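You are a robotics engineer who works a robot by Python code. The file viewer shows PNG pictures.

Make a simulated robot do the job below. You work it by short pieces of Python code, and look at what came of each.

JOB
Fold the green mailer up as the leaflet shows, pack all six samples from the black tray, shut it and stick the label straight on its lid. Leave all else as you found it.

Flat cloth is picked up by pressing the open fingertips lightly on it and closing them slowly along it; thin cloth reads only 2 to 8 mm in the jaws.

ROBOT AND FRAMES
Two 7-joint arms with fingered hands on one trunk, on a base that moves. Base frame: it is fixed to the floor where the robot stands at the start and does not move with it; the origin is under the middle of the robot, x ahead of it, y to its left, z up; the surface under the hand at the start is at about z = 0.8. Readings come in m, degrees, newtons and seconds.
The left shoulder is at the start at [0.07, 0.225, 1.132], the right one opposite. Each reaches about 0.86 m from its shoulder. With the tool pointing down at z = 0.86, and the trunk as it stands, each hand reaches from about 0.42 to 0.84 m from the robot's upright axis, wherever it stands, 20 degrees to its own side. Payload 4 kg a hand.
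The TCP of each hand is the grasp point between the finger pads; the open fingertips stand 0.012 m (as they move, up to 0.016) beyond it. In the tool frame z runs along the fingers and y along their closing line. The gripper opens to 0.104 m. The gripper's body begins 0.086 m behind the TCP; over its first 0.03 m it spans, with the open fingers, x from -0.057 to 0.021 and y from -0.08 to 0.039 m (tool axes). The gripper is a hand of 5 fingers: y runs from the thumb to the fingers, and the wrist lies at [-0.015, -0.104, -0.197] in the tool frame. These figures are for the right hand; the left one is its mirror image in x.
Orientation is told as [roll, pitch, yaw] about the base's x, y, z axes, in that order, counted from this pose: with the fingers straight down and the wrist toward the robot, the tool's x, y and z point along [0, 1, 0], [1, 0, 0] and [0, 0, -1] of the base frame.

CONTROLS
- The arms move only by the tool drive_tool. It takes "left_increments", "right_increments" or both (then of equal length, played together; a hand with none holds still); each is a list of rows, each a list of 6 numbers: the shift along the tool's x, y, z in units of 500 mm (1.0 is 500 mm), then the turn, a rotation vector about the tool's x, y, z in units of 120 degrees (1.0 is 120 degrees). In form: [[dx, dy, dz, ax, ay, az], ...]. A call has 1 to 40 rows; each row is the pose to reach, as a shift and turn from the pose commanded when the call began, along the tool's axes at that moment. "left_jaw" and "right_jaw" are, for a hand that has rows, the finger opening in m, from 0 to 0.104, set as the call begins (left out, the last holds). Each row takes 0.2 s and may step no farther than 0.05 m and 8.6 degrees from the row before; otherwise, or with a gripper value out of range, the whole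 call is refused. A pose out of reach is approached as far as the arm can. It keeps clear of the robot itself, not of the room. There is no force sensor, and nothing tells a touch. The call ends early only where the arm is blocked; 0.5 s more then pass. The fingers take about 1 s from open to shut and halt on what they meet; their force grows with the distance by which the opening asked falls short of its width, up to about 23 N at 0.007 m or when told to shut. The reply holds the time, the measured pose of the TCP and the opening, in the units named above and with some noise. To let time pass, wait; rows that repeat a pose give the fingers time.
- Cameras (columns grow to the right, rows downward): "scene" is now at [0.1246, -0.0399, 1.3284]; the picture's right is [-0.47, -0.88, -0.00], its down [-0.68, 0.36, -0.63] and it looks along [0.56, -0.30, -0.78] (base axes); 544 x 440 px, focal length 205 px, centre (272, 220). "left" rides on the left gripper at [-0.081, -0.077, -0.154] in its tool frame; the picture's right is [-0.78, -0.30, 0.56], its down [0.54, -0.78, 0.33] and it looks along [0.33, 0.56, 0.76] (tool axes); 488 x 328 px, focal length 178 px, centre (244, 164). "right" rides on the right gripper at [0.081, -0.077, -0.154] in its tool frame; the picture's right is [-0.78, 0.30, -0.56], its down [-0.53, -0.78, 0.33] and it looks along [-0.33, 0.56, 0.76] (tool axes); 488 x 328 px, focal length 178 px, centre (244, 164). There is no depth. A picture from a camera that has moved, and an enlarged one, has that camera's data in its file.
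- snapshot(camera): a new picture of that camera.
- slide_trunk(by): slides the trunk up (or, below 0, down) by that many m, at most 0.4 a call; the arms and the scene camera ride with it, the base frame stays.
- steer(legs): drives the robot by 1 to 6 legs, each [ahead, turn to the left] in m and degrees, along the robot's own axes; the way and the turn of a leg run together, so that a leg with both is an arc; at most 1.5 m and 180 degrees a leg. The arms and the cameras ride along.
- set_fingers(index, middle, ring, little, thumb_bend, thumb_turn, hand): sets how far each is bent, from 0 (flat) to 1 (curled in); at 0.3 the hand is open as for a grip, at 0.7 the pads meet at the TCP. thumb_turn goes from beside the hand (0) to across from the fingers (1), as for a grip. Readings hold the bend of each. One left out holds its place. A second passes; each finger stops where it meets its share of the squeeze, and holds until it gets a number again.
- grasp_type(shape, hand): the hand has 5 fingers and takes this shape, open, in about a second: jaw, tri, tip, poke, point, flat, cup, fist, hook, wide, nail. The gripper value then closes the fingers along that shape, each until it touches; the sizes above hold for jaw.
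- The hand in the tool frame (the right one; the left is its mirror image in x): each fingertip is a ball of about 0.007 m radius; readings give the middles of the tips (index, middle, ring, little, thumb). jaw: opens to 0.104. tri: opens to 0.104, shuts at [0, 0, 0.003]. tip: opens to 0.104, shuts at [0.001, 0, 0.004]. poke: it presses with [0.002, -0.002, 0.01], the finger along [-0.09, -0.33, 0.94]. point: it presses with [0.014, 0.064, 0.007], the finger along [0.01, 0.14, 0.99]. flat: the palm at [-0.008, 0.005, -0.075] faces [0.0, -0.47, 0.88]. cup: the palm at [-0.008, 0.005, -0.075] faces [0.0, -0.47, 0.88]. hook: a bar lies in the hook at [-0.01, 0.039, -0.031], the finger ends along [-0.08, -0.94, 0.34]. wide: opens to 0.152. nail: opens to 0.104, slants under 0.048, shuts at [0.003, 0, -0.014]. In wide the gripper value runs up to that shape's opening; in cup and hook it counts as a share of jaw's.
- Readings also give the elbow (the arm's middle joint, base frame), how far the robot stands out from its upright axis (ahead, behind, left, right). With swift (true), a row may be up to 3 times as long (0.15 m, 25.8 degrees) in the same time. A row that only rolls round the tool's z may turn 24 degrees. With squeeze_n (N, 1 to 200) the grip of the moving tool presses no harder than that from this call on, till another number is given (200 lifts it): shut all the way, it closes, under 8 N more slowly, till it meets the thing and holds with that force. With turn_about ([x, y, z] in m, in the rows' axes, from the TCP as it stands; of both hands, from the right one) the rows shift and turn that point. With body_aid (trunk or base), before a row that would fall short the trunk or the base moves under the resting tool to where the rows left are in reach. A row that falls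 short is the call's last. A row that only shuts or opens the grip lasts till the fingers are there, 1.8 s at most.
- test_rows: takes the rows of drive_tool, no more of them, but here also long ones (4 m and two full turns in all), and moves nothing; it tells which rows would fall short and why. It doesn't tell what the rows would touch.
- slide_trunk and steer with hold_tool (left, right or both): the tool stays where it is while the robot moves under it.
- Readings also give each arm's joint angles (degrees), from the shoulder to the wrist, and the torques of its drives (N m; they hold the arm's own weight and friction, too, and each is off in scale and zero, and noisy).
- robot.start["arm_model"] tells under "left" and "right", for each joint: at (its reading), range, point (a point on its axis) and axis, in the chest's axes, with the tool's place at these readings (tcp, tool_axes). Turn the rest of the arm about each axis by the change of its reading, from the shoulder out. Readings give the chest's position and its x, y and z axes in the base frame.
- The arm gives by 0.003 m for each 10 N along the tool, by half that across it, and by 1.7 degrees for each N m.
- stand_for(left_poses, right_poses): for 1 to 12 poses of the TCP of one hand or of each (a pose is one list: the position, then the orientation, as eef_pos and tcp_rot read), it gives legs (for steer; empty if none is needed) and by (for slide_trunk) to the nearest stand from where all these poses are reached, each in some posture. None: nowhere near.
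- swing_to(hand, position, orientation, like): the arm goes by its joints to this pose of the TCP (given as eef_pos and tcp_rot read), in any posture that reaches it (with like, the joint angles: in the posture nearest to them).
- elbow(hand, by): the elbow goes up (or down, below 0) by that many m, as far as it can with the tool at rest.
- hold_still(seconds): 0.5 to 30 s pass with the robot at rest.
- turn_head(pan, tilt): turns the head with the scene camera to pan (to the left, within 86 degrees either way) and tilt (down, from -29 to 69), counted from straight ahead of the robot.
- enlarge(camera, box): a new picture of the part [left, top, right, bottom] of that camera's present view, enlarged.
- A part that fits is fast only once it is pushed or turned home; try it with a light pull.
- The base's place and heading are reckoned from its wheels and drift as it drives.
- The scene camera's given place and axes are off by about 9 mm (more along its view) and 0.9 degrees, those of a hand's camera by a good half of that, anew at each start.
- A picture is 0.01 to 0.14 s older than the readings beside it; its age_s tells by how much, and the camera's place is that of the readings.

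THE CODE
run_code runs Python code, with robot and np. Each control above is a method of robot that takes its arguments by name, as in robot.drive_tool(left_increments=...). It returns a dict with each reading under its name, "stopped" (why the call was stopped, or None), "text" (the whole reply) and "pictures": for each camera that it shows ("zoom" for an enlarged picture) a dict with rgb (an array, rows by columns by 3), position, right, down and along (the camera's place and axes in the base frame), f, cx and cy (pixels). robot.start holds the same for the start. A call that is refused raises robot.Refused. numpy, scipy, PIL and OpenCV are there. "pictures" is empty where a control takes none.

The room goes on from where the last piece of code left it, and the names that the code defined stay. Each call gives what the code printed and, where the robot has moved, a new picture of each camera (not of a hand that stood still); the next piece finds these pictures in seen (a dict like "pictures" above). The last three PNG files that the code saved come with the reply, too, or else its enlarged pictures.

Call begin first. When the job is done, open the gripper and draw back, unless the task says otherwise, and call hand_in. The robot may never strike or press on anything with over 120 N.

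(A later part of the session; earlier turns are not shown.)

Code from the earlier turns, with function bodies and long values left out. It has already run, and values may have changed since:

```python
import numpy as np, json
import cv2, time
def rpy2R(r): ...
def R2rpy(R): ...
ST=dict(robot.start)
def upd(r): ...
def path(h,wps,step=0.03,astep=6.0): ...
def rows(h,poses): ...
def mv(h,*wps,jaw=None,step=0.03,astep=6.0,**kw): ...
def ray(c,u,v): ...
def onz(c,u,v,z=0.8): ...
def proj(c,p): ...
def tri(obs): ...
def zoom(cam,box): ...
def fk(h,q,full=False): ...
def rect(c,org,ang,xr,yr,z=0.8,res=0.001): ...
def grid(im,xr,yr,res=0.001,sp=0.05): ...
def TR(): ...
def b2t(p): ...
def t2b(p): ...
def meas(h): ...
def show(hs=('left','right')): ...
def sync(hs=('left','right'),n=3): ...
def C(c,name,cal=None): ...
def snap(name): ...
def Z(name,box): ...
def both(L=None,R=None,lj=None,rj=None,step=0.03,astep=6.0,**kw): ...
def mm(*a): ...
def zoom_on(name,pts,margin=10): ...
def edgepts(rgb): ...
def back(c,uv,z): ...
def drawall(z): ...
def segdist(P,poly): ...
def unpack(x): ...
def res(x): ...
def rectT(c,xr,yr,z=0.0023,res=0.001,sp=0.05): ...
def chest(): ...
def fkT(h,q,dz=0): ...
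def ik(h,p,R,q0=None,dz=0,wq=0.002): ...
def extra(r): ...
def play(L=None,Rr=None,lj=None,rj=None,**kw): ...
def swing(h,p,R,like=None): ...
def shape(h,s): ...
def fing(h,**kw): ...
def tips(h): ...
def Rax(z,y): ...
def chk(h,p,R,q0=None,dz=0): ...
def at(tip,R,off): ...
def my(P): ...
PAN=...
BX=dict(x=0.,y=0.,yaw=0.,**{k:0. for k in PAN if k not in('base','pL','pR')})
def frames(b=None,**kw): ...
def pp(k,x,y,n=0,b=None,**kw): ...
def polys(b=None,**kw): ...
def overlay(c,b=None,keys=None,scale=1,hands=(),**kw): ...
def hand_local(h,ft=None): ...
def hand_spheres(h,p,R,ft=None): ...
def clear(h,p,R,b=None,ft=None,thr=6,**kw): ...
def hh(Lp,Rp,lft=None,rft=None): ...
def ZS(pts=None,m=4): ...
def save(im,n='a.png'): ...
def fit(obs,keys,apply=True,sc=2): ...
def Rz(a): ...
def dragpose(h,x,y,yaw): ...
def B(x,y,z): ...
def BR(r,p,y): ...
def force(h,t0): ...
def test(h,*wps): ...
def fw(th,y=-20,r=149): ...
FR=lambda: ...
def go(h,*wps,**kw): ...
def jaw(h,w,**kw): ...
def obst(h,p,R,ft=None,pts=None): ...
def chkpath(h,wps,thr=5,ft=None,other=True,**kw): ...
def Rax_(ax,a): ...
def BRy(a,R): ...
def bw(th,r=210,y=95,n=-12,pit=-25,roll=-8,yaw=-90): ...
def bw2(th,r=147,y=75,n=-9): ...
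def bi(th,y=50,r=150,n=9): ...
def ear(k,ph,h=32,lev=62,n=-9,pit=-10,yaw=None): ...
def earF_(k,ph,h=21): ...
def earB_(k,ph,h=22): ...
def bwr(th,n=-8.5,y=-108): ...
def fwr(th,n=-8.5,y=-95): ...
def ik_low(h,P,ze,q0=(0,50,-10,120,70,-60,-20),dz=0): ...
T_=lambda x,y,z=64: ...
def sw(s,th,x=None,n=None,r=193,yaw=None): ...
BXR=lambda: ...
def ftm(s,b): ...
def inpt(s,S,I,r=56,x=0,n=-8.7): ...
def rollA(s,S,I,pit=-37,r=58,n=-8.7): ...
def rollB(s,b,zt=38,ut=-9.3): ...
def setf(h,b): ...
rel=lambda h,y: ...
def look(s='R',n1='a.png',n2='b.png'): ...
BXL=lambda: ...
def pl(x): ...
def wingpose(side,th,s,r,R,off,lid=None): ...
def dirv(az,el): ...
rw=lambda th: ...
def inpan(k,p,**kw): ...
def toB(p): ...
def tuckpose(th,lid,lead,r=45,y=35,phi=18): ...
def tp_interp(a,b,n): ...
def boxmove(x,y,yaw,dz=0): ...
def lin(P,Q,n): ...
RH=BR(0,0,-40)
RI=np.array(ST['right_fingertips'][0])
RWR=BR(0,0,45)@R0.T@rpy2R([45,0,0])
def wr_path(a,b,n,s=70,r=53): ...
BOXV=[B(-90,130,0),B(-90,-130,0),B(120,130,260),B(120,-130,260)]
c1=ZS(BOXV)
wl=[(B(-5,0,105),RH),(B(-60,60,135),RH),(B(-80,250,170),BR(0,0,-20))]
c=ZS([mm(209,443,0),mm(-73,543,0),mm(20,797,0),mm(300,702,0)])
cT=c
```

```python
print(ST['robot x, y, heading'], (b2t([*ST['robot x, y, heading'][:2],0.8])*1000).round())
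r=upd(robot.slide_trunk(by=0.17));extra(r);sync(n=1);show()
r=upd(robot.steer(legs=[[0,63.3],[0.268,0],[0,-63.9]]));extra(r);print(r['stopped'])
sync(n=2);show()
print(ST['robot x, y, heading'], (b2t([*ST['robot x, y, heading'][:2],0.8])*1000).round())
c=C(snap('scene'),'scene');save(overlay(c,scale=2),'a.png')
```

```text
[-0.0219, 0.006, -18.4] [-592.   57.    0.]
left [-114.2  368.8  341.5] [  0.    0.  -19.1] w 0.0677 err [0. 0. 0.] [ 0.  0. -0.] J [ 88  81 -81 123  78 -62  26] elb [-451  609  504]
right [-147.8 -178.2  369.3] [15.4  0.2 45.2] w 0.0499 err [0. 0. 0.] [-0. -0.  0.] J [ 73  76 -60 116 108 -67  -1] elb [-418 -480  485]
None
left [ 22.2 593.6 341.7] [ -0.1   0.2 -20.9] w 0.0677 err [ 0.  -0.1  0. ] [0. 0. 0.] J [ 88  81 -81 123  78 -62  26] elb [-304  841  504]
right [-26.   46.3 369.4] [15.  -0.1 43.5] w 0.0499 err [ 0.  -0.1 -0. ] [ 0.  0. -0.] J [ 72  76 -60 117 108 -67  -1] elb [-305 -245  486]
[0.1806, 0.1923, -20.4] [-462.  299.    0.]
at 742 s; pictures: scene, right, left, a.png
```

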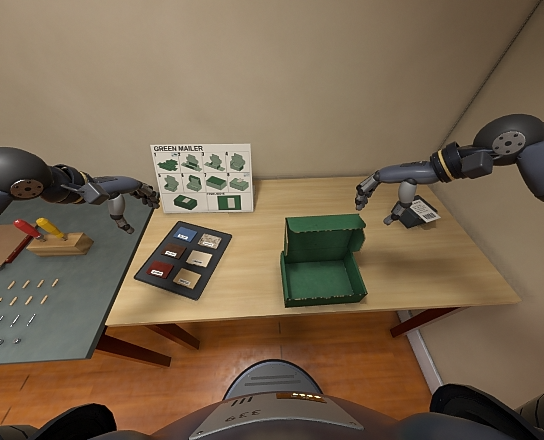

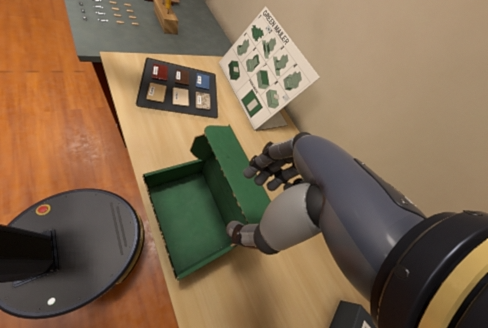

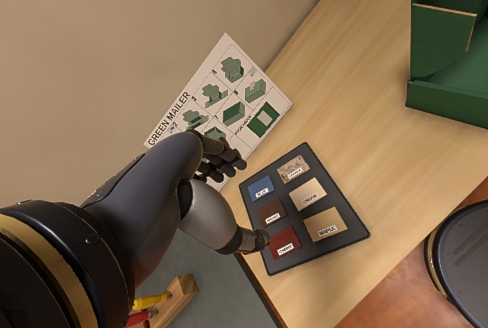

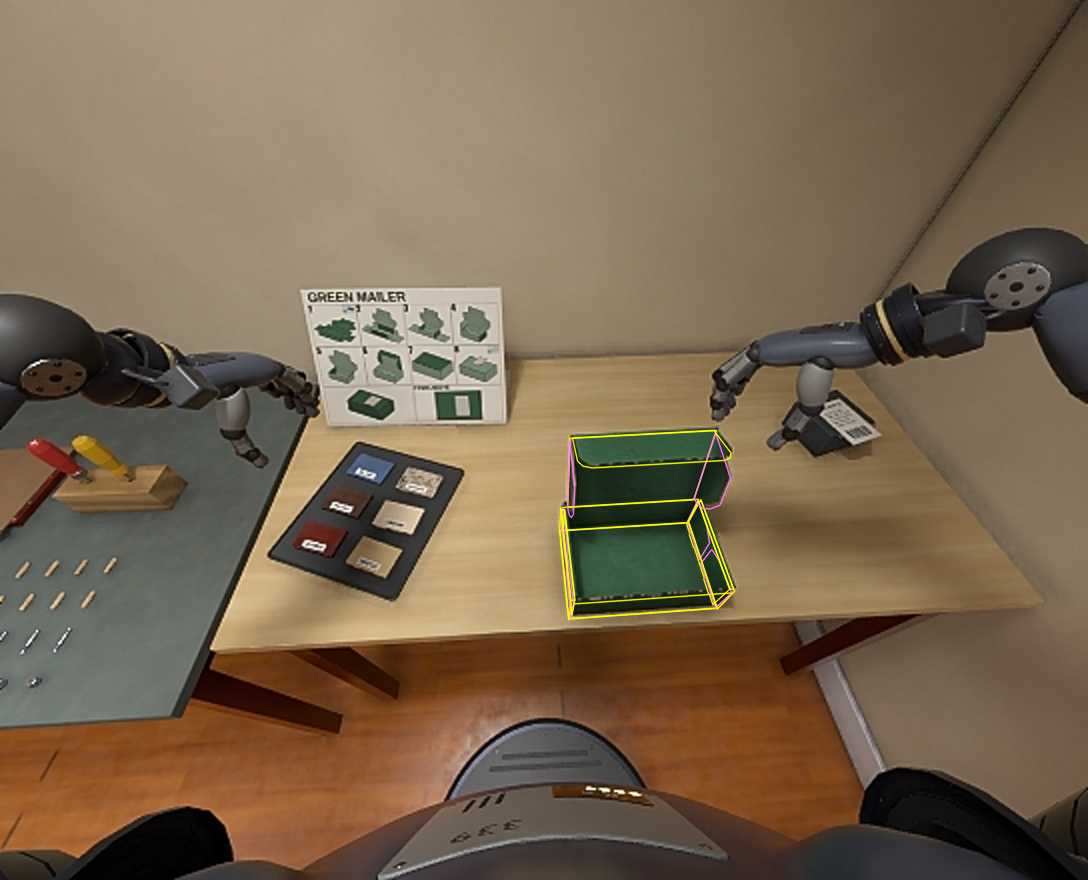

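```python
TRAY=[mm(182,434,0),mm(-83,536,0),mm(13,783,0),mm(279,683,0)]
cT=ZS(TRAY,2);save(cv2.resize(cT['rgb'],None,fx=2,fy=2,interpolation=cv2.INTER_CUBIC),'a.png')
cL=C(zoom_on('left',TRAY,2),'left');save(cv2.resize(cL['rgb'],None,fx=2.5,fy=2.5,interpolation=cv2.INTER_CUBIC),'b.png')
cB=ZS();save(overlay(cB,scale=2),'c.png')
```

```text
at 742 s; pictures: a.png, b.png, c.png
```

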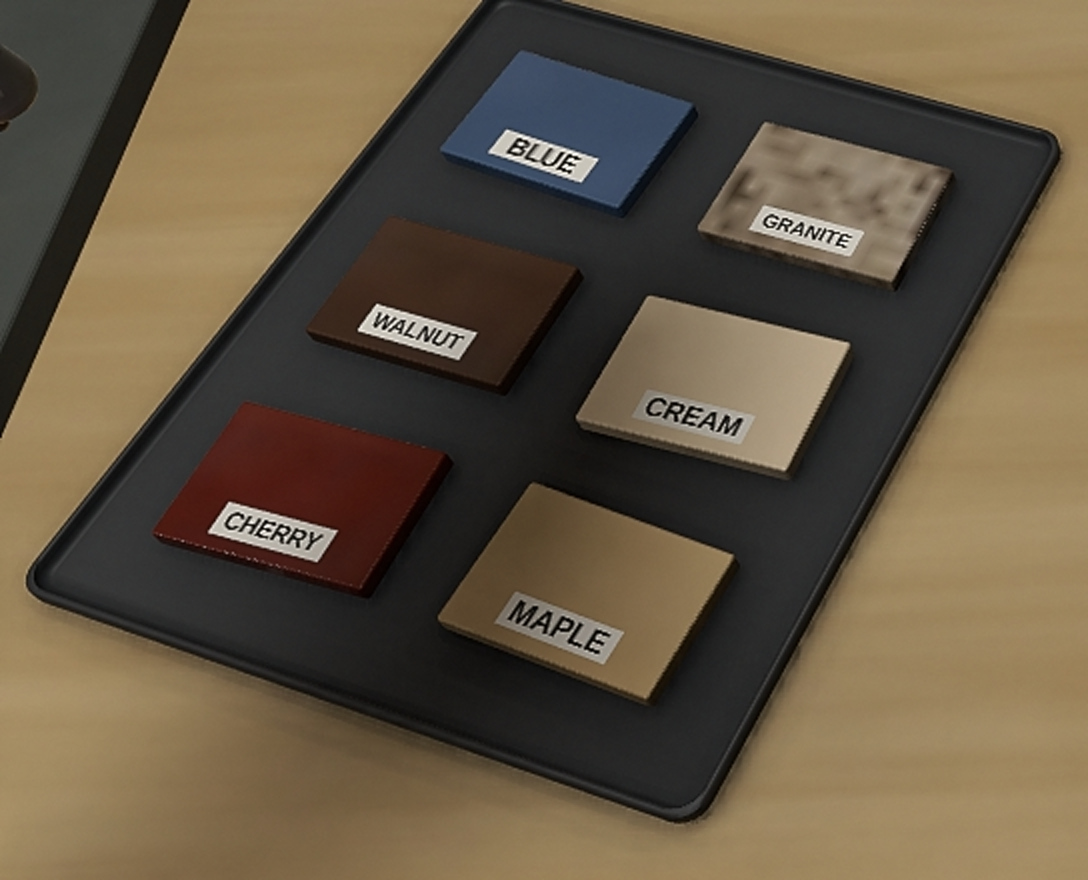

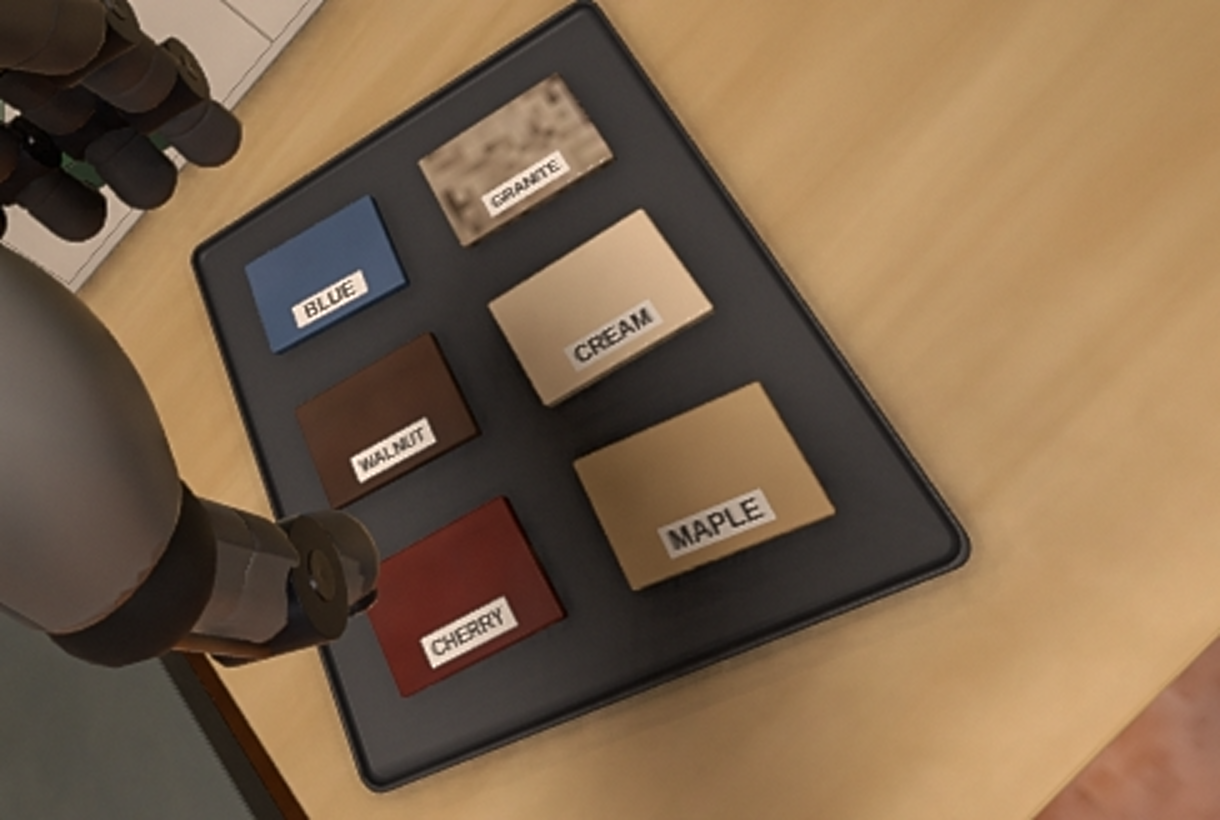

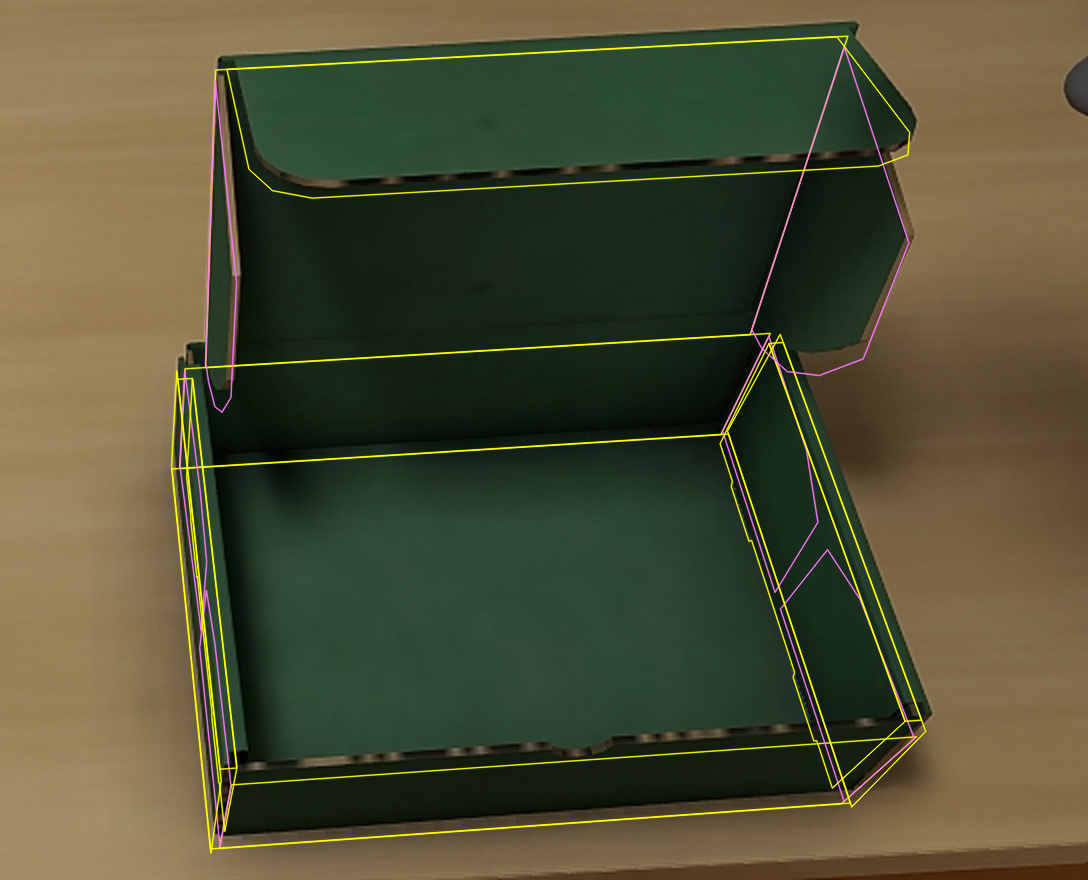

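```python
print(PAN['F'],PAN['B'],PAN['SL'])
fit([(cB,'F',-162,0,582,734),(cB,'base',-81,125,219,835),(cB,'B',162,121,189,346),(cB,'SL',-79,207,229,752),(cB,'SR',-79,-207,930,708),(cB,'lid',321,116,219,57),(cB,'lid',321,-116,857,23)],['x','y','yaw','lid'])
save(overlay(cB,scale=2),'c.png')
# corners: near-left, far-left, far-right, near-right
SC={'blue':[(441,149),(520,51),(696,104),(621,206)],'granite':[(699,229),(765,122),(953,168),(893,281)],'walnut':[(307,329),(392,217),(580,268),(499,386)],'cream':[(576,422),(649,295),(850,342),(787,471)],'cherry':[(154,532),(244,402),(446,452),(362,590)],'maple':[(439,618),(532,482),(734,554),(648,699)]}
LC={'blue':[(274,351),(246,264),(369,195),(406,281)],'granite':[(463,245),(418,160),(556,73),(613,158)],'walnut':[(332,507),(296,406),(429,333),(477,434)],'cream':[(545,404),(487,303),(641,209),(714,305)],'cherry':[(403,697),None,(503,496),(563,615)],'maple':[(633,590),(573,459),(756,381),(835,511)]}
SM={}
for k in SC:
    Ps=[tri([(cT,a[0]/2,a[1]/2),(cL,b[0]/2.5,b[1]/2.5)]) for a,b in zip(SC[k],LC[k]) if b]
    print(k,[(p*1000).round().tolist() for p,e in Ps],[round(e[0]*1000,1) for p,e in Ps])
```

```text
('base', (-81, 0), (0, 1), [(-81, -122.5), (-81, 122.5), (-162, 122.5), (-162, -122.5)]) ('base', (81, 0), (0, -1), [(81, -122.5), (81, 122.5), (162, 122.5), (162, -122.5)]) ('base', (0, 126), (1, 0), [(-82.5, 126), (82.5, 126), (82.5, 208), (-82.5, 208)])
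{'x': -26.4, 'y': 116.5, 'yaw': 0.4, 'lid': -8.2} res [-1.0, 5.0, 1.0, -6.0, 7.0, 10.0, 1.0, -1.0, -9.0, -4.0, -0.0, -1.0, 1.0, 0.0]
blue [[202.0, 684.0, 14.0], [249.0, 662.0, 18.0], [221.0, 587.0, 11.0], [170.0, 607.0, 12.0]] [np.float64(0.3), np.float64(0.9), np.float64(0.2), np.float64(0.3)]
granite [[159.0, 574.0, 12.0], [208.0, 556.0, 14.0], [180.0, 478.0, 14.0], [129.0, 496.0, 12.0]] [np.float64(0.3), np.float64(0.7), np.float64(0.3), np.float64(0.5)]
walnut [[123.0, 715.0, 10.0], [171.0, 695.0, 13.0], [144.0, 619.0, 10.0], [93.0, 637.0, 11.0]] [np.float64(0.3), np.float64(0.9), np.float64(0.4), np.float64(0.4)]
cream [[78.0, 606.0, 9.0], [129.0, 588.0, 12.0], [102.0, 508.0, 14.0], [50.0, 524.0, 14.0]] [np.float64(0.6), np.float64(0.4), np.float64(0.3), np.float64(0.4)]
cherry [[41.0, 745.0, 12.0], [64.0, 648.0, 16.0], [15.0, 666.0, 11.0]] [np.float64(0.4), np.float64(0.3), np.float64(0.1)]
maple [[2.0, 636.0, 12.0], [52.0, 615.0, 13.0], [19.0, 538.0, 14.0], [-31.0, 559.0, 13.0]] [np.float64(0.6), np.float64(0.6), np.float64(0.1), np.float64(0.1)]
at 742 s; pictures: c.png
```

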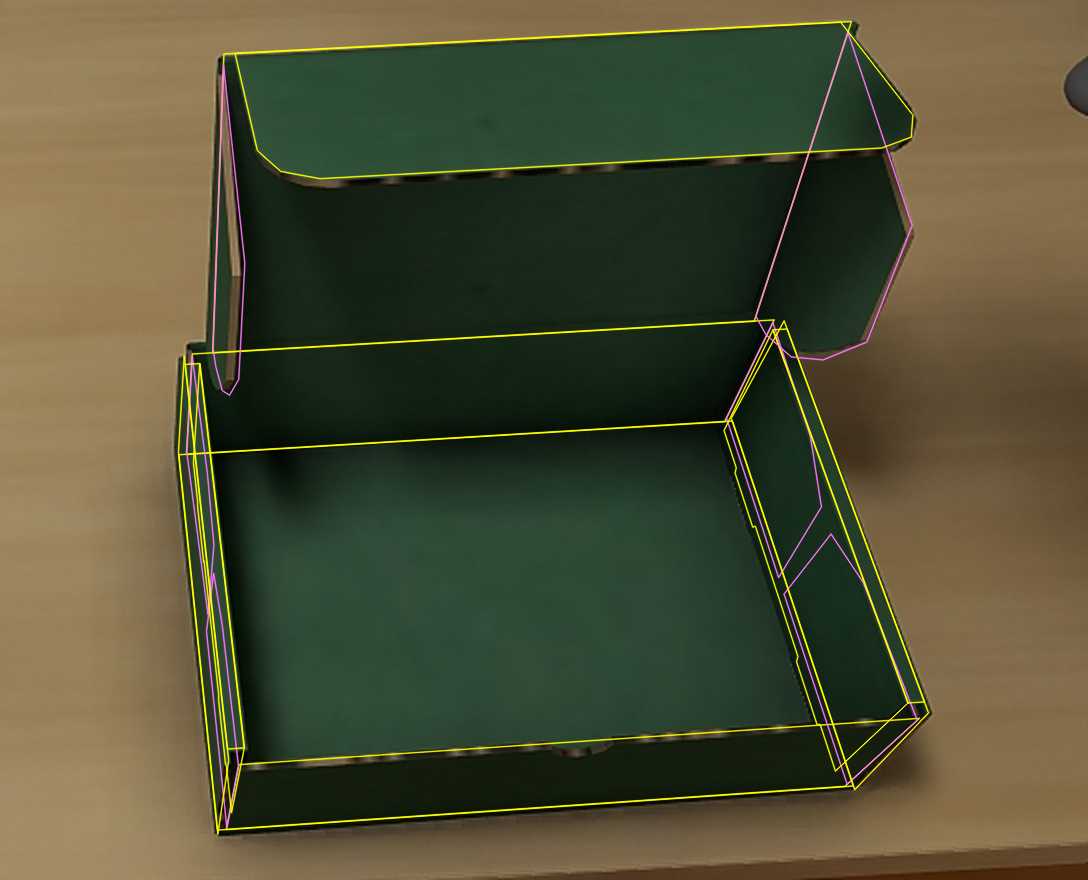

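```python
SM={}
for k in SC:
    Pp=np.array([np.mean([onz(cT,a[0]/2,a[1]/2,0.0127)]+([onz(cL,b[0]/2.5,b[1]/2.5,0.0127)] if b else []),0) for a,b in zip(SC[k],LC[k])])*1000
    d=(Pp[0]-Pp[3])+(Pp[1]-Pp[2]);yaw=np.degrees(np.arctan2(d[1],d[0]))-90
    SM[k]=(Pp.mean(0)[:2],yaw);print(k,Pp.mean(0).round(1),round(yaw,1),np.linalg.norm(d).round(1)/2,(np.linalg.norm((Pp[1]-Pp[0])+(Pp[2]-Pp[3]))/2).round(1))
go('right',(mm(-110,-170,370),rpy2R([15,0,20])))
r=upd(robot.slide_trunk(by=-0.15));extra(r);sync(n=2);show()
for k,(p,yaw) in SM.items(): chk('left',mm(*p,14),[0,0,yaw])
for y in (46,-46):
  for yaw in (0,-15):
    for z in (14,110):
        chk('left',B(3,y-3,z),BR(0,0,yaw));print('    ',clear('left',B(3,y-3,z),BR(0,0,yaw),thr=12))
```

```text
blue [211.3 635.3  12.7] -23.1 84.0 53.5
granite [169.2 526.   12.7] -20.4 83.35 54.5
walnut [131.9 665.9  12.7] -20.8 83.1 53.6
cream [ 89.8 556.3  12.7] -17.9 84.15 54.5
cherry [ 52.8 696.7  12.7] -18.0 83.65 53.4
maple [ 10.8 586.9  12.7] -23.1 83.65 54.6
right [-110.4 -168.5  371.6] [15.  -0.3 20. ] w 0.0499 err [-0.4  1.5  1.6] [ 0.1 -0.3  0. ] J [ 72 111 -69 110 125 -62 -22] elb [-497 -241  546]
left [ 22.1 593.9 191.6] [ -0.1   0.2 -20.9] w 0.0677 err [0. 0. 0.] [0. 0. 0.] J [ 86  81 -80 123  78 -62  26] elb [-309  842  353]
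right [-109.3 -168.6  222.4] [15.  -0.3 20. ] w 0.0499 err [0.  0.9 0.2] [-0. -0. -0.] J [ 71 112 -68 110 126 -62 -23] elb [-494 -242  399]
left [ 69  51 -81  68  86 -41  -8] err 0.0 elb [-173.  763.  279.] wr [121. 690. 211.]
left [ 70  50 -87  88  60 -44  29] err 0.0 elb [-167.  757.  280.] wr [ 77. 576. 211.]
left [ 68  67 -87  88  80 -36   3] err 0.0 elb [-241.  814.  303.] wr [ 40. 717. 211.]
left [ 66  63 -86 107  51 -45  40] err 0.0 elb [-228.  804.  291.] wr [ -5. 603. 211.]
left [ 69  81 -92 102  74 -32  11] err 0.0 elb [-312.  842.  329.] wr [-42. 743. 211.]
left [ 65  77 -91 119  50 -38  36] err 0.0 elb [-296.  837.  318.] wr [-79. 642. 211.]
left [  76   -4 -104   97   39  -90  109] err 0.0 elb [-68. 472. 275.] wr [-128.  174.  211.]
     {'idx-base': 1, 'mid-base': 1, 'ring-base': 5, 'thumb-base': 2, 'idx-table': 3, 'mid-table': 4, 'ring-table': 7, 'thumb-table': 4}
left [  95   -5 -103  102   57  -89  112] err 0.0 elb [-60. 467. 381.] wr [-128.  174.  307.]
     {}
left [  73    1 -101  101   34  -83   93] err 0.0 elb [-70. 503. 256.] wr [-121.  200.  211.]
     {'idx-base': 1, 'mid-base': 1, 'ring-base': 5, 'thumb-base': 2, 'ring-B': 12, 'idx-table': 3, 'mid-table': 4, 'ring-table': 7, 'thumb-table': 4}
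left [ 89   1 -98 106  50 -85  96] err 0.0 elb [-55. 501. 350.] wr [-121.  200.  307.]
     {}
left [ 71 -19 -99  76  37 -90 101] err 0.0 elb [-100.  388.  254.] wr [-128.   82.  211.]
     {'idx-base': 1, 'mid-base': 1, 'ring-base': 5, 'thumb-base': 2, 'idx-table': 3, 'mid-table': 4, 'ring-table': 7, 'thumb-table': 4}
left [ 85 -19 -94  81  49 -95 102] err 0.0 elb [-83. 389. 327.] wr [-128.   82.  307.]
     {}
left [  75  -15 -103   82   39  -79   93] err 0.0 elb [-85. 411. 272.] wr [-120.  108.  211.]
     {'idx-base': 1, 'mid-base': 1, 'ring-base': 5, 'thumb-base': 2, 'ring-B': 12, 'idx-table': 3, 'mid-table': 4, 'ring-table': 7, 'thumb-table': 4}
left [  97  -16 -105   87   60  -76   98] err 0.0 elb [-77. 405. 390.] wr [-120.  108.  307.]
     {}
at 749 s; pictures: scene, right, left
```

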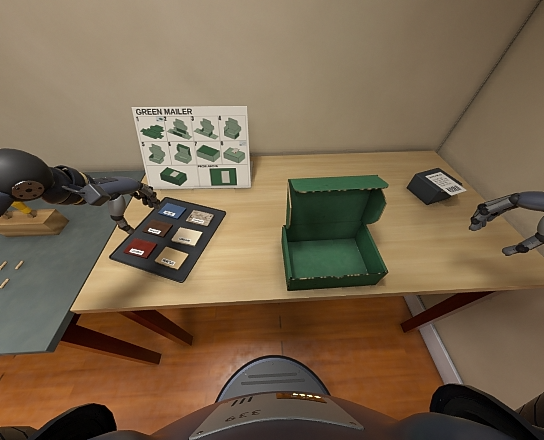

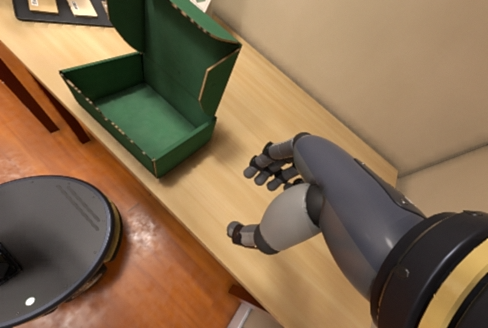

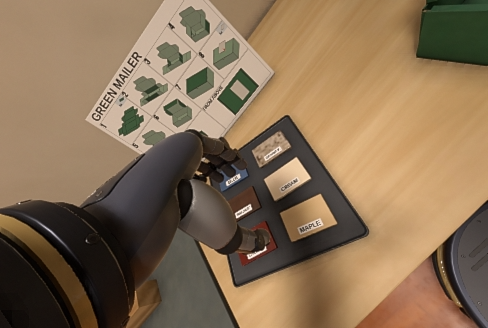

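```python
def pickpose(k,z):
    p,yaw=SM[k];R=rpy2R([0,0,yaw]);return at(mm(*p,z),R,[0.004,0,0])
def approach(k):
    go('left',pickpose(k,115),pickpose(k,45),jaw=0.070);sync(('left',),2)
    go('left',pickpose(k,28),step=0.012);sync(('left',),1)
    go('left',pickpose(k,14.5),step=0.007)
approach('maple')
print((tips('left')*1000).round().tolist())
cl=C(zoom_on('left',[mm(*SM['maple'][0],10)+mm(a,b,0) for a in(-60,60) for b in(-60,60)],2),'left');save(cv2.resize(cl['rgb'],None,fx=2,fy=2),'a.png')
```

```text
left [ 10.7 583.2  43.2] [  0.1  -0.1 -23.2] w 0.0677 err [ 1.5 -0.1 -1.8] [ 0.1 -0.1 -0.1] J [ 68  79 -89 122  55 -42  34] elb [-300  837  325]
left [  8.8 580.8  29.5] [  0.2  -0.1 -23.1] w 0.0677 err [-0.5 -2.4  1.5] [ 0.1 -0.2 -0. ] J [ 66  78 -89 121  51 -41  36] elb [-296  836  319]
left [  9.7 584.8  14.6] [ -0.2  -0.2 -23. ] w 0.0677 err [0.4 1.5 0.1] [-0.3 -0.1  0.1] J [ 64  77 -90 120  50 -39  37] elb [-295  835  315]
[[46.0, 563.0, 11.0], [52.0, 579.0, 11.0], [59.0, 594.0, 15.0], [68.0, 607.0, 28.0], [-30.0, 602.0, 12.0]]
at 754 s; pictures: scene, left, a.png
```

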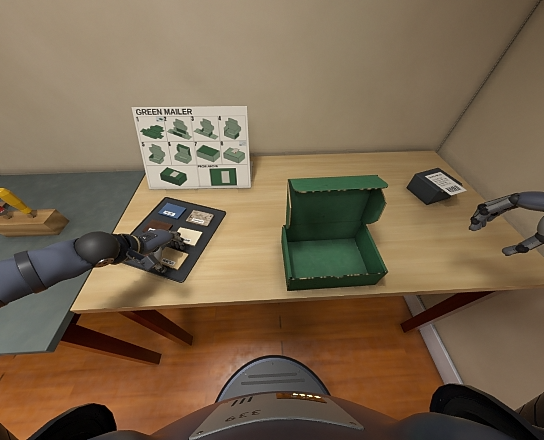

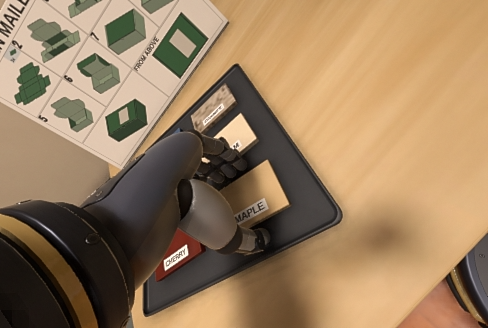

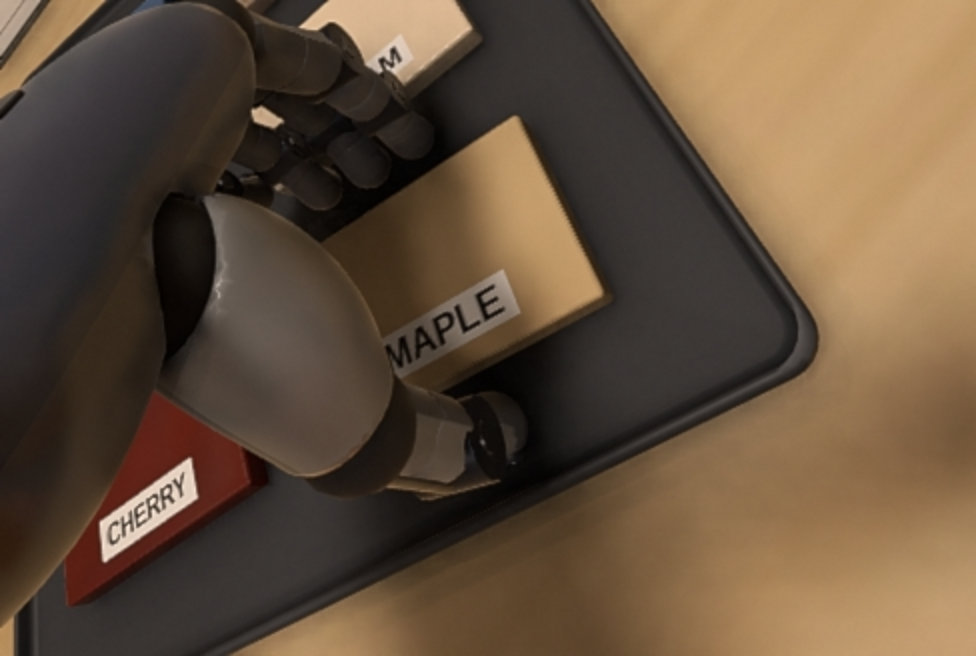

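```python
go('left',pickpose('maple',13))
jaw('left',0.0,squeeze_n=10);upd(robot.hold_still(seconds=0.5));print(ST['left_gripper_width'],(tips('left')*1000).round().tolist())
go('left',pickpose('maple',22),pickpose('maple',45),step=0.008)
def handzoom(name='a.png',r=60):
    p,R=meas('left');cl=C(zoom_on('left',[p+mm(a,b,-5) for a in(-r,r) for b in(-r,r)],2),'left');save(cv2.resize(cl['rgb'],None,fx=2,fy=2),name);return cl
cl=handzoom()
```

```text
left [ 10.2 584.5  14.6] [ -0.1  -0.4 -22.9] w 0.067 err [0.9 1.2 1.6] [-0.2 -0.3  0.2] J [ 64  77 -90 120  49 -38  37] elb [-295  835  315]
left w 0.0566 [0.48, 0.49, 0.5, 0.52, 0.49, 1.0]
0.0521 [[37.0, 565.0, 11.0], [45.0, 580.0, 11.0], [50.0, 595.0, 15.0], [50.0, 611.0, 26.0], [-22.0, 595.0, 12.0]]
left [  9.5 585.   43.7] [ -0.2   0.2 -22.9] w 0.0483 err [ 0.2  1.7 -1.3] [-0.1  0.3  0.2] J [ 67  79 -88 122  55 -42  34] elb [-307  838  326]
at 757 s; pictures: scene, left, a.png
```

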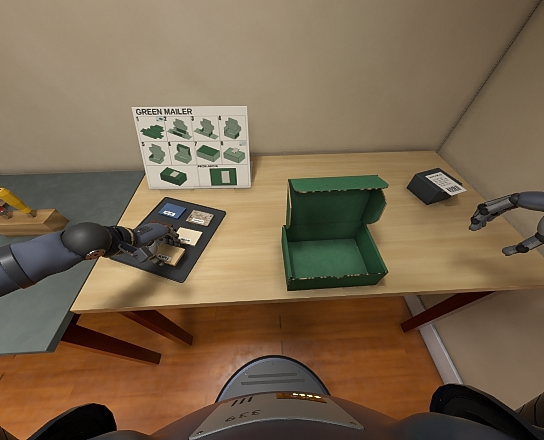

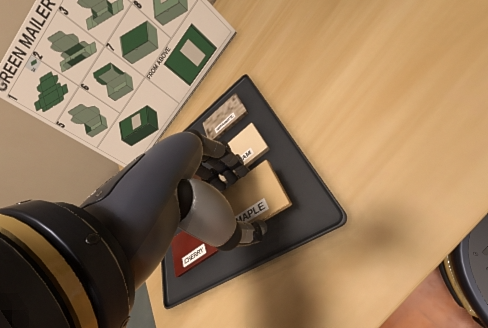

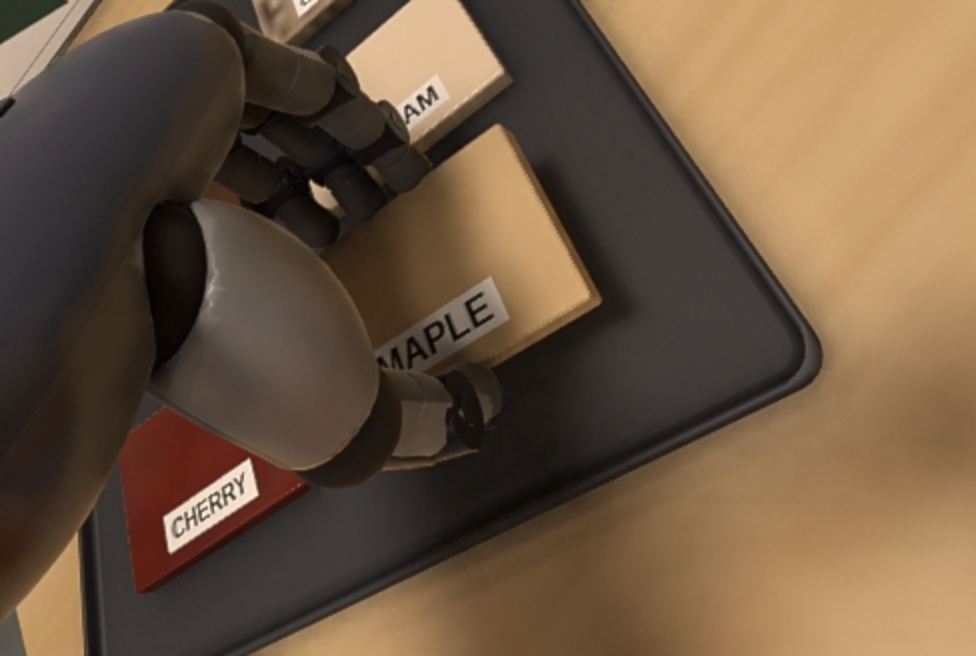

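```python
for i in range(3):
    upd(robot.hold_still(seconds=0.7));print(ST['left_gripper_width'],np.round(np.array(ST['left_fingertips'])*1000,1).tolist())
cl=handzoom()
p,R=meas('left');cr=C(zoom_on('scene',[p+mm(a,b,-5) for a in(-60,60) for b in(-60,60)],2),'scene');save(cv2.resize(cr['rgb'],None,fx=2,fy=2),'b.png')
```

```text
0.0483 [[-5.8, 30.7, 4.2], [11.2, 30.8, 3.8], [28.0, 29.2, 0.2], [42.1, 27.5, -12.2], [-0.6, -34.5, 3.2]]
0.0483 [[-5.8, 30.7, 4.2], [11.2, 30.8, 3.8], [28.0, 29.2, 0.2], [42.1, 27.5, -12.2], [-0.6, -34.5, 3.2]]
0.0486 [[-6.7, 31.5, 4.1], [11.2, 30.8, 3.8], [28.0, 29.2, 0.2], [42.1, 27.5, -12.2], [1.3, -33.9, 3.5]]
at 759 s; pictures: scene, a.png, b.png
```

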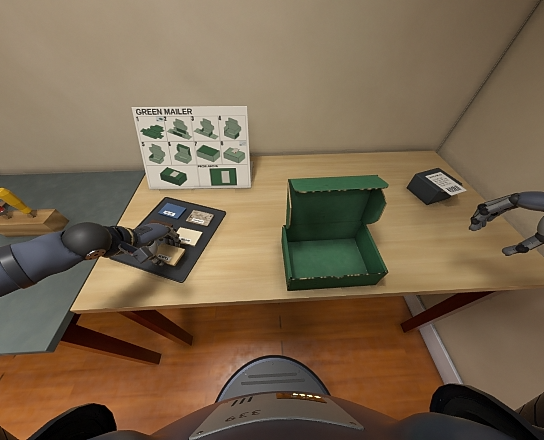

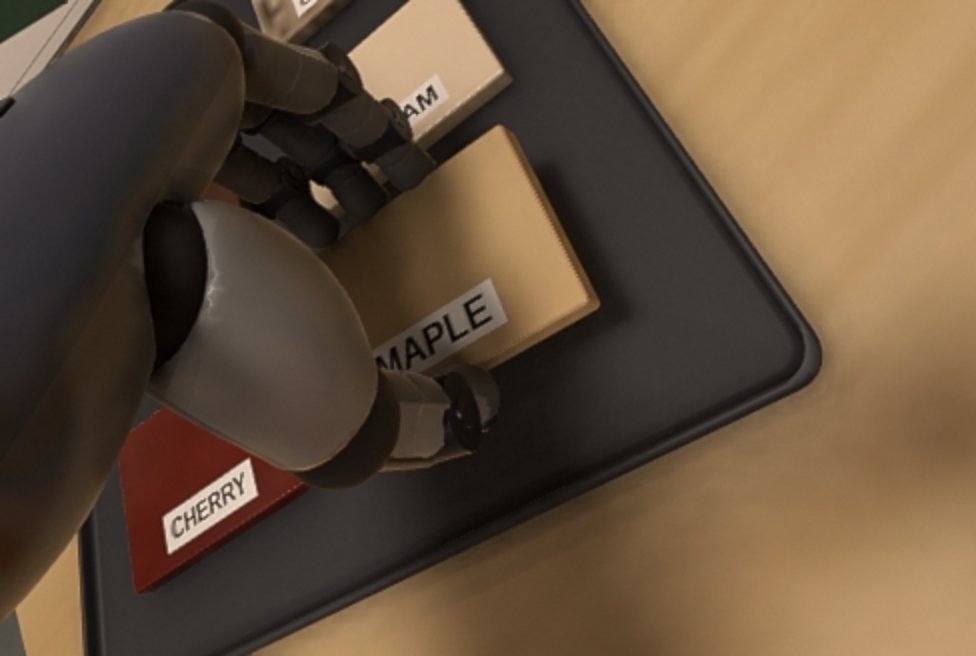

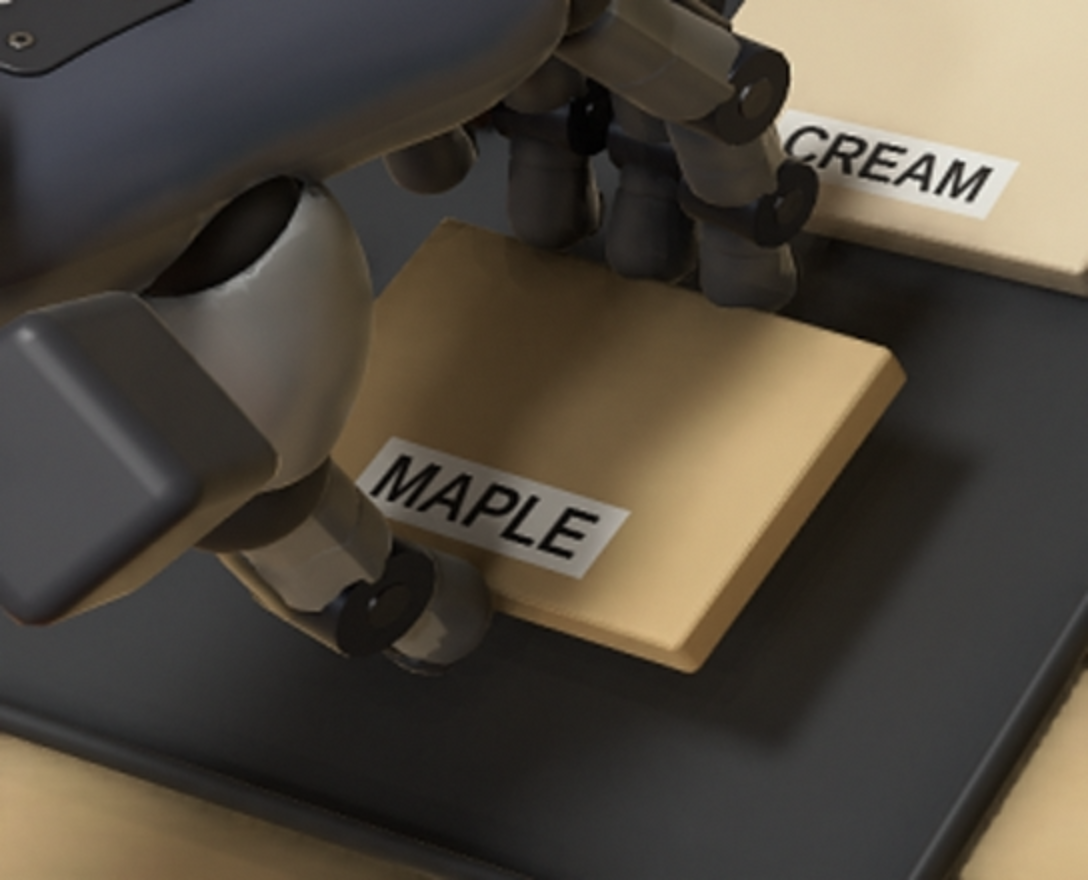

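```python
go('left',pickpose('maple',25),pickpose('maple',15.5),step=0.005)
jaw('left',0.068)
go('left',pickpose('maple',30),pickpose('maple',70),step=0.015)
for s in ('nail','tip','tri'):
    shape('left',s)
    for w in (0.068,0.052):
        jaw('left',w,squeeze_n=200);print(s,w,np.round(np.array(ST['left_fingertips'])*1000,1).tolist())
cT=ZS(TRAY,2);save(cv2.resize(cT['rgb'],None,fx=2,fy=2,interpolation=cv2.INTER_CUBIC),'a.png')
cl=C(zoom_on('left',[mm(*SM['maple'][0],10)+mm(a,b,0) for a in(-60,60) for b in(-60,60)],2),'left');im=cv2.resize(cl['rgb'],None,fx=2,fy=2)
def drawtile(im,c,p,yaw,z=12.7,sc=2):
    P=[mm(*p,z)+Rz(yaw)@mm(a,b,0) for a,b in((-27,42),(27,42),(27,-42),(-27,-42))]
    cv2.polylines(im,[np.round(np.array([proj(c,q) for q in P])*sc*16).astype(np.int32)],True,(0,255,255),1,cv2.LINE_AA,4)
drawtile(im,cl,*SM['maple']);save(im,'b.png')
```

```text
left [  9.6 584.3  15.7] [ -0.2   0.1 -22.9] w 0.0482 err [0.4 1.  0.2] [-0.1  0.2  0.2] J [ 69  77 -95 120  50 -39  38] elb [-293  838  325]
left w 0.0704 [0.44, 0.42, 0.44, 0.45, 0.43, 0.99]
left [  8.  586.2  69. ] [ -0.2   0.1 -22.8] w 0.0689 err [-1.3  3.  -1. ] [-0.1  0.2  0.3] J [ 74  81 -90 124  60 -45  32] elb [-308  844  333]
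left w 0.07 [0.46, 0.93, 0.95, 0.96, 0.43, 1.0]
nail 0.068 [[0.3, 38.9, 1.7], [9.3, -4.2, -48.2], [25.4, -6.8, -55.1], [37.6, -8.0, -62.5], [0.3, -39.5, 2.1]]
left w 0.0536 [0.64, 0.94, 0.97, 0.98, 0.38, 1.0]
nail 0.052 [[-1.2, 25.7, -10.3], [8.5, -4.3, -49.7], [24.8, -7.1, -58.1], [36.0, -7.7, -63.8], [0.2, -27.2, -11.0]]
left w 0.0647 [0.46, 0.93, 0.96, 0.96, 0.45, 1.0]
tip 0.068 [[-0.3, 38.4, 4.9], [9.1, -4.1, -46.8], [25.7, -6.9, -56.7], [35.9, -7.7, -62.5], [-0.3, -38.3, 3.2]]
left w 0.0511 [0.5, 0.93, 0.95, 0.96, 0.5, 1.0]
tip 0.052 [[0.0, 31.7, 4.6], [9.1, -4.1, -46.8], [25.5, -6.9, -54.9], [36.5, -7.7, -62.8], [0.2, -34.1, 2.8]]
left w 0.0695 [0.44, 0.44, 0.95, 0.96, 0.43, 0.99]
tri 0.068 [[-9.2, 40.7, 3.1], [8.9, 40.6, 4.5], [25.5, -6.9, -54.9], [35.8, -8.1, -61.8], [0.1, -42.2, 3.5]]
left w 0.0513 [0.5, 0.5, 0.95, 0.96, 0.5, 1.0]
tri 0.052 [[-8.3, 32.6, 4.4], [8.7, 33.1, 3.8], [25.5, -6.9, -54.9], [37.6, -8.3, -62.1], [0.2, -33.9, 3.3]]
at 774 s; pictures: scene, left, a.png, b.png
```

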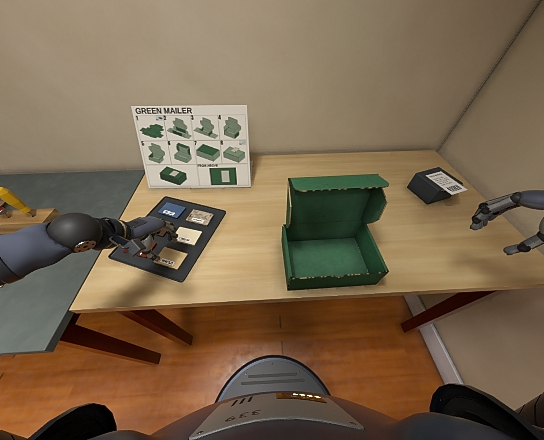

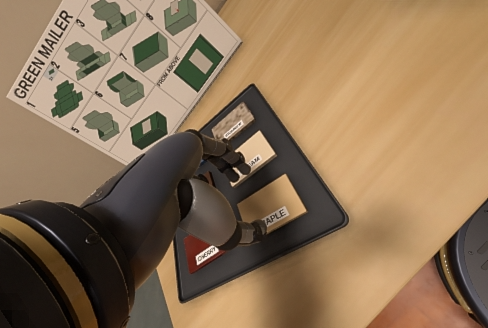

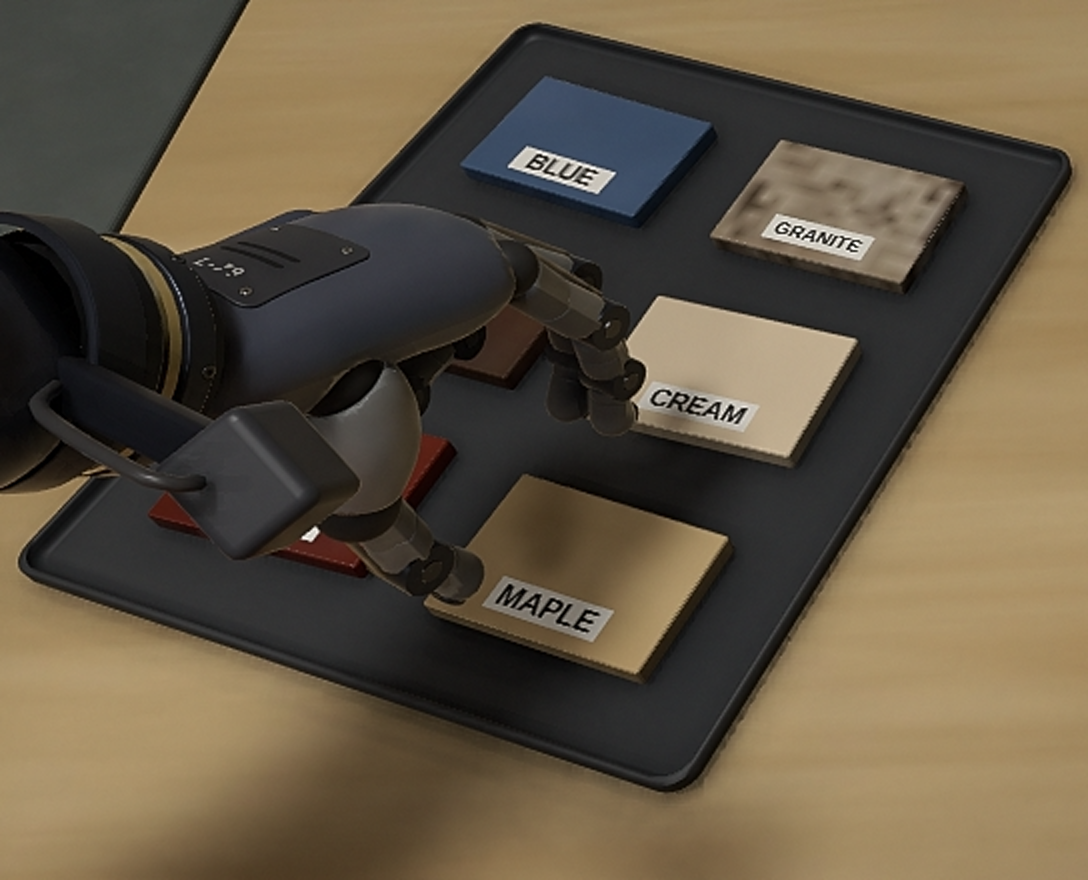

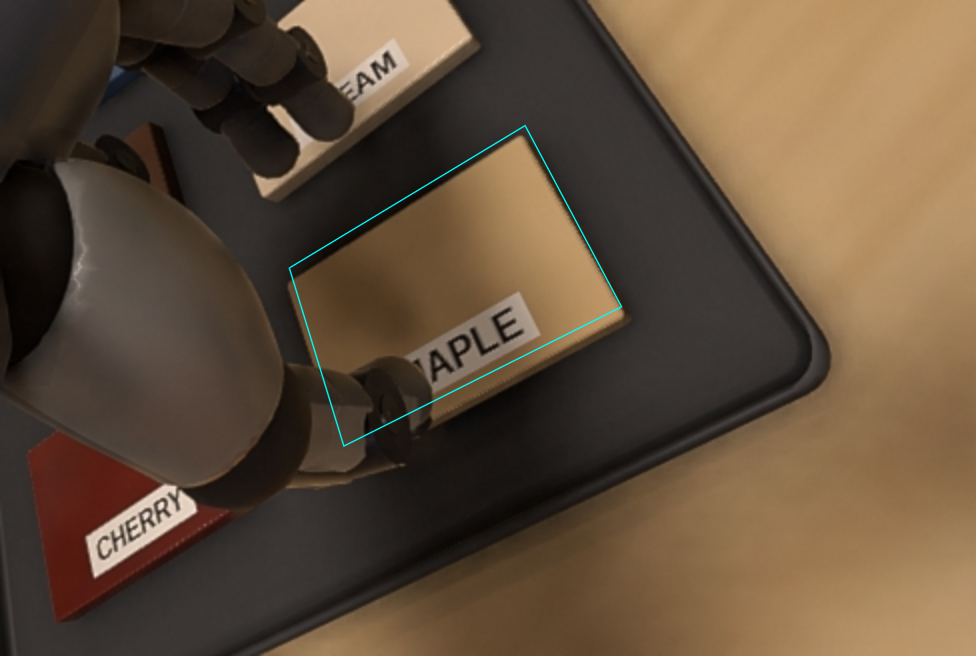

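```python
SM['maple']=(SM['maple'][0]+np.array([-3.3,1.2]),SM['maple'][1])
def pickpose(k,z):
    p,yaw=SM[k];return mm(*p,z),rpy2R([0,-0.8,yaw])
def pick(k,sq=8):
    go('left',pickpose(k,45),jaw=0.070,squeeze_n=200);sync(('left',),2)
    go('left',pickpose(k,28),step=0.012);sync(('left',),1)
    go('left',pickpose(k,12.5),step=0.006)
    jaw('left',0.0,squeeze_n=sq);upd(robot.hold_still(seconds=1.0));print('closed',ST['left_gripper_width'],(tips('left')*1000).round()[[0,1,4]].tolist())
    go('left',pickpose(k,22),pickpose(k,40),step=0.007);upd(robot.hold_still(seconds=0.5));print('lifted',ST['left_gripper_width'],np.round(np.array(ST['left_fingertips'])*1000,1)[[0,1,4]].tolist())
def tilezoom():
    handzoom();p,R=meas('left');cr=C(zoom_on('scene',[p+mm(a,b,-5) for a in(-60,60) for b in(-60,60)],2),'scene');save(cv2.resize(cr['rgb'],None,fx=1.5,fy=1.5),'b.png')
pick('maple');tilezoom()
```

```text
left [  6.6 591.9  44.6] [ -0.6  -0.6 -22.8] w 0.0679 err [-0.9  3.8 -0.4] [-0.5  0.4  0.3] J [ 71  81 -92 122  56 -40  33] elb [-312  840  331]
left [  7.7 587.   25.9] [  0.1  -0.9 -22.9] w 0.0685 err [ 0.2 -1.1 -2.1] [ 0.1 -0.1  0.2] J [ 69  79 -93 121  51 -39  37] elb [-302  838  321]
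left [  8.7 586.   14.9] [  0.2  -0.8 -23. ] w 0.0685 err [ 1.2 -2.2  2.4] [ 0.2 -0.1  0.1] J [ 67  78 -93 120  49 -38  37] elb [-301  835  320]
left w 0.0537 [0.52, 0.52, 0.95, 0.96, 0.48, 1.0]
closed 0.0491 [[30.0, 569.0, 12.0], [37.0, 585.0, 12.0], [-27.0, 602.0, 13.0]]
left [  9.6 586.9  40.5] [  0.2  -0.8 -23.4] w 0.0489 err [ 2.  -1.2  0.5] [ 0.2 -0.1 -0.3] J [ 70  80 -91 122  54 -40  34] elb [-306  841  324]
lifted 0.0489 [[-8.9, 28.1, 3.9], [9.0, 27.9, 3.4], [1.3, -38.4, 2.7]]
at 781 s; pictures: scene, left, a.png, b.png
```

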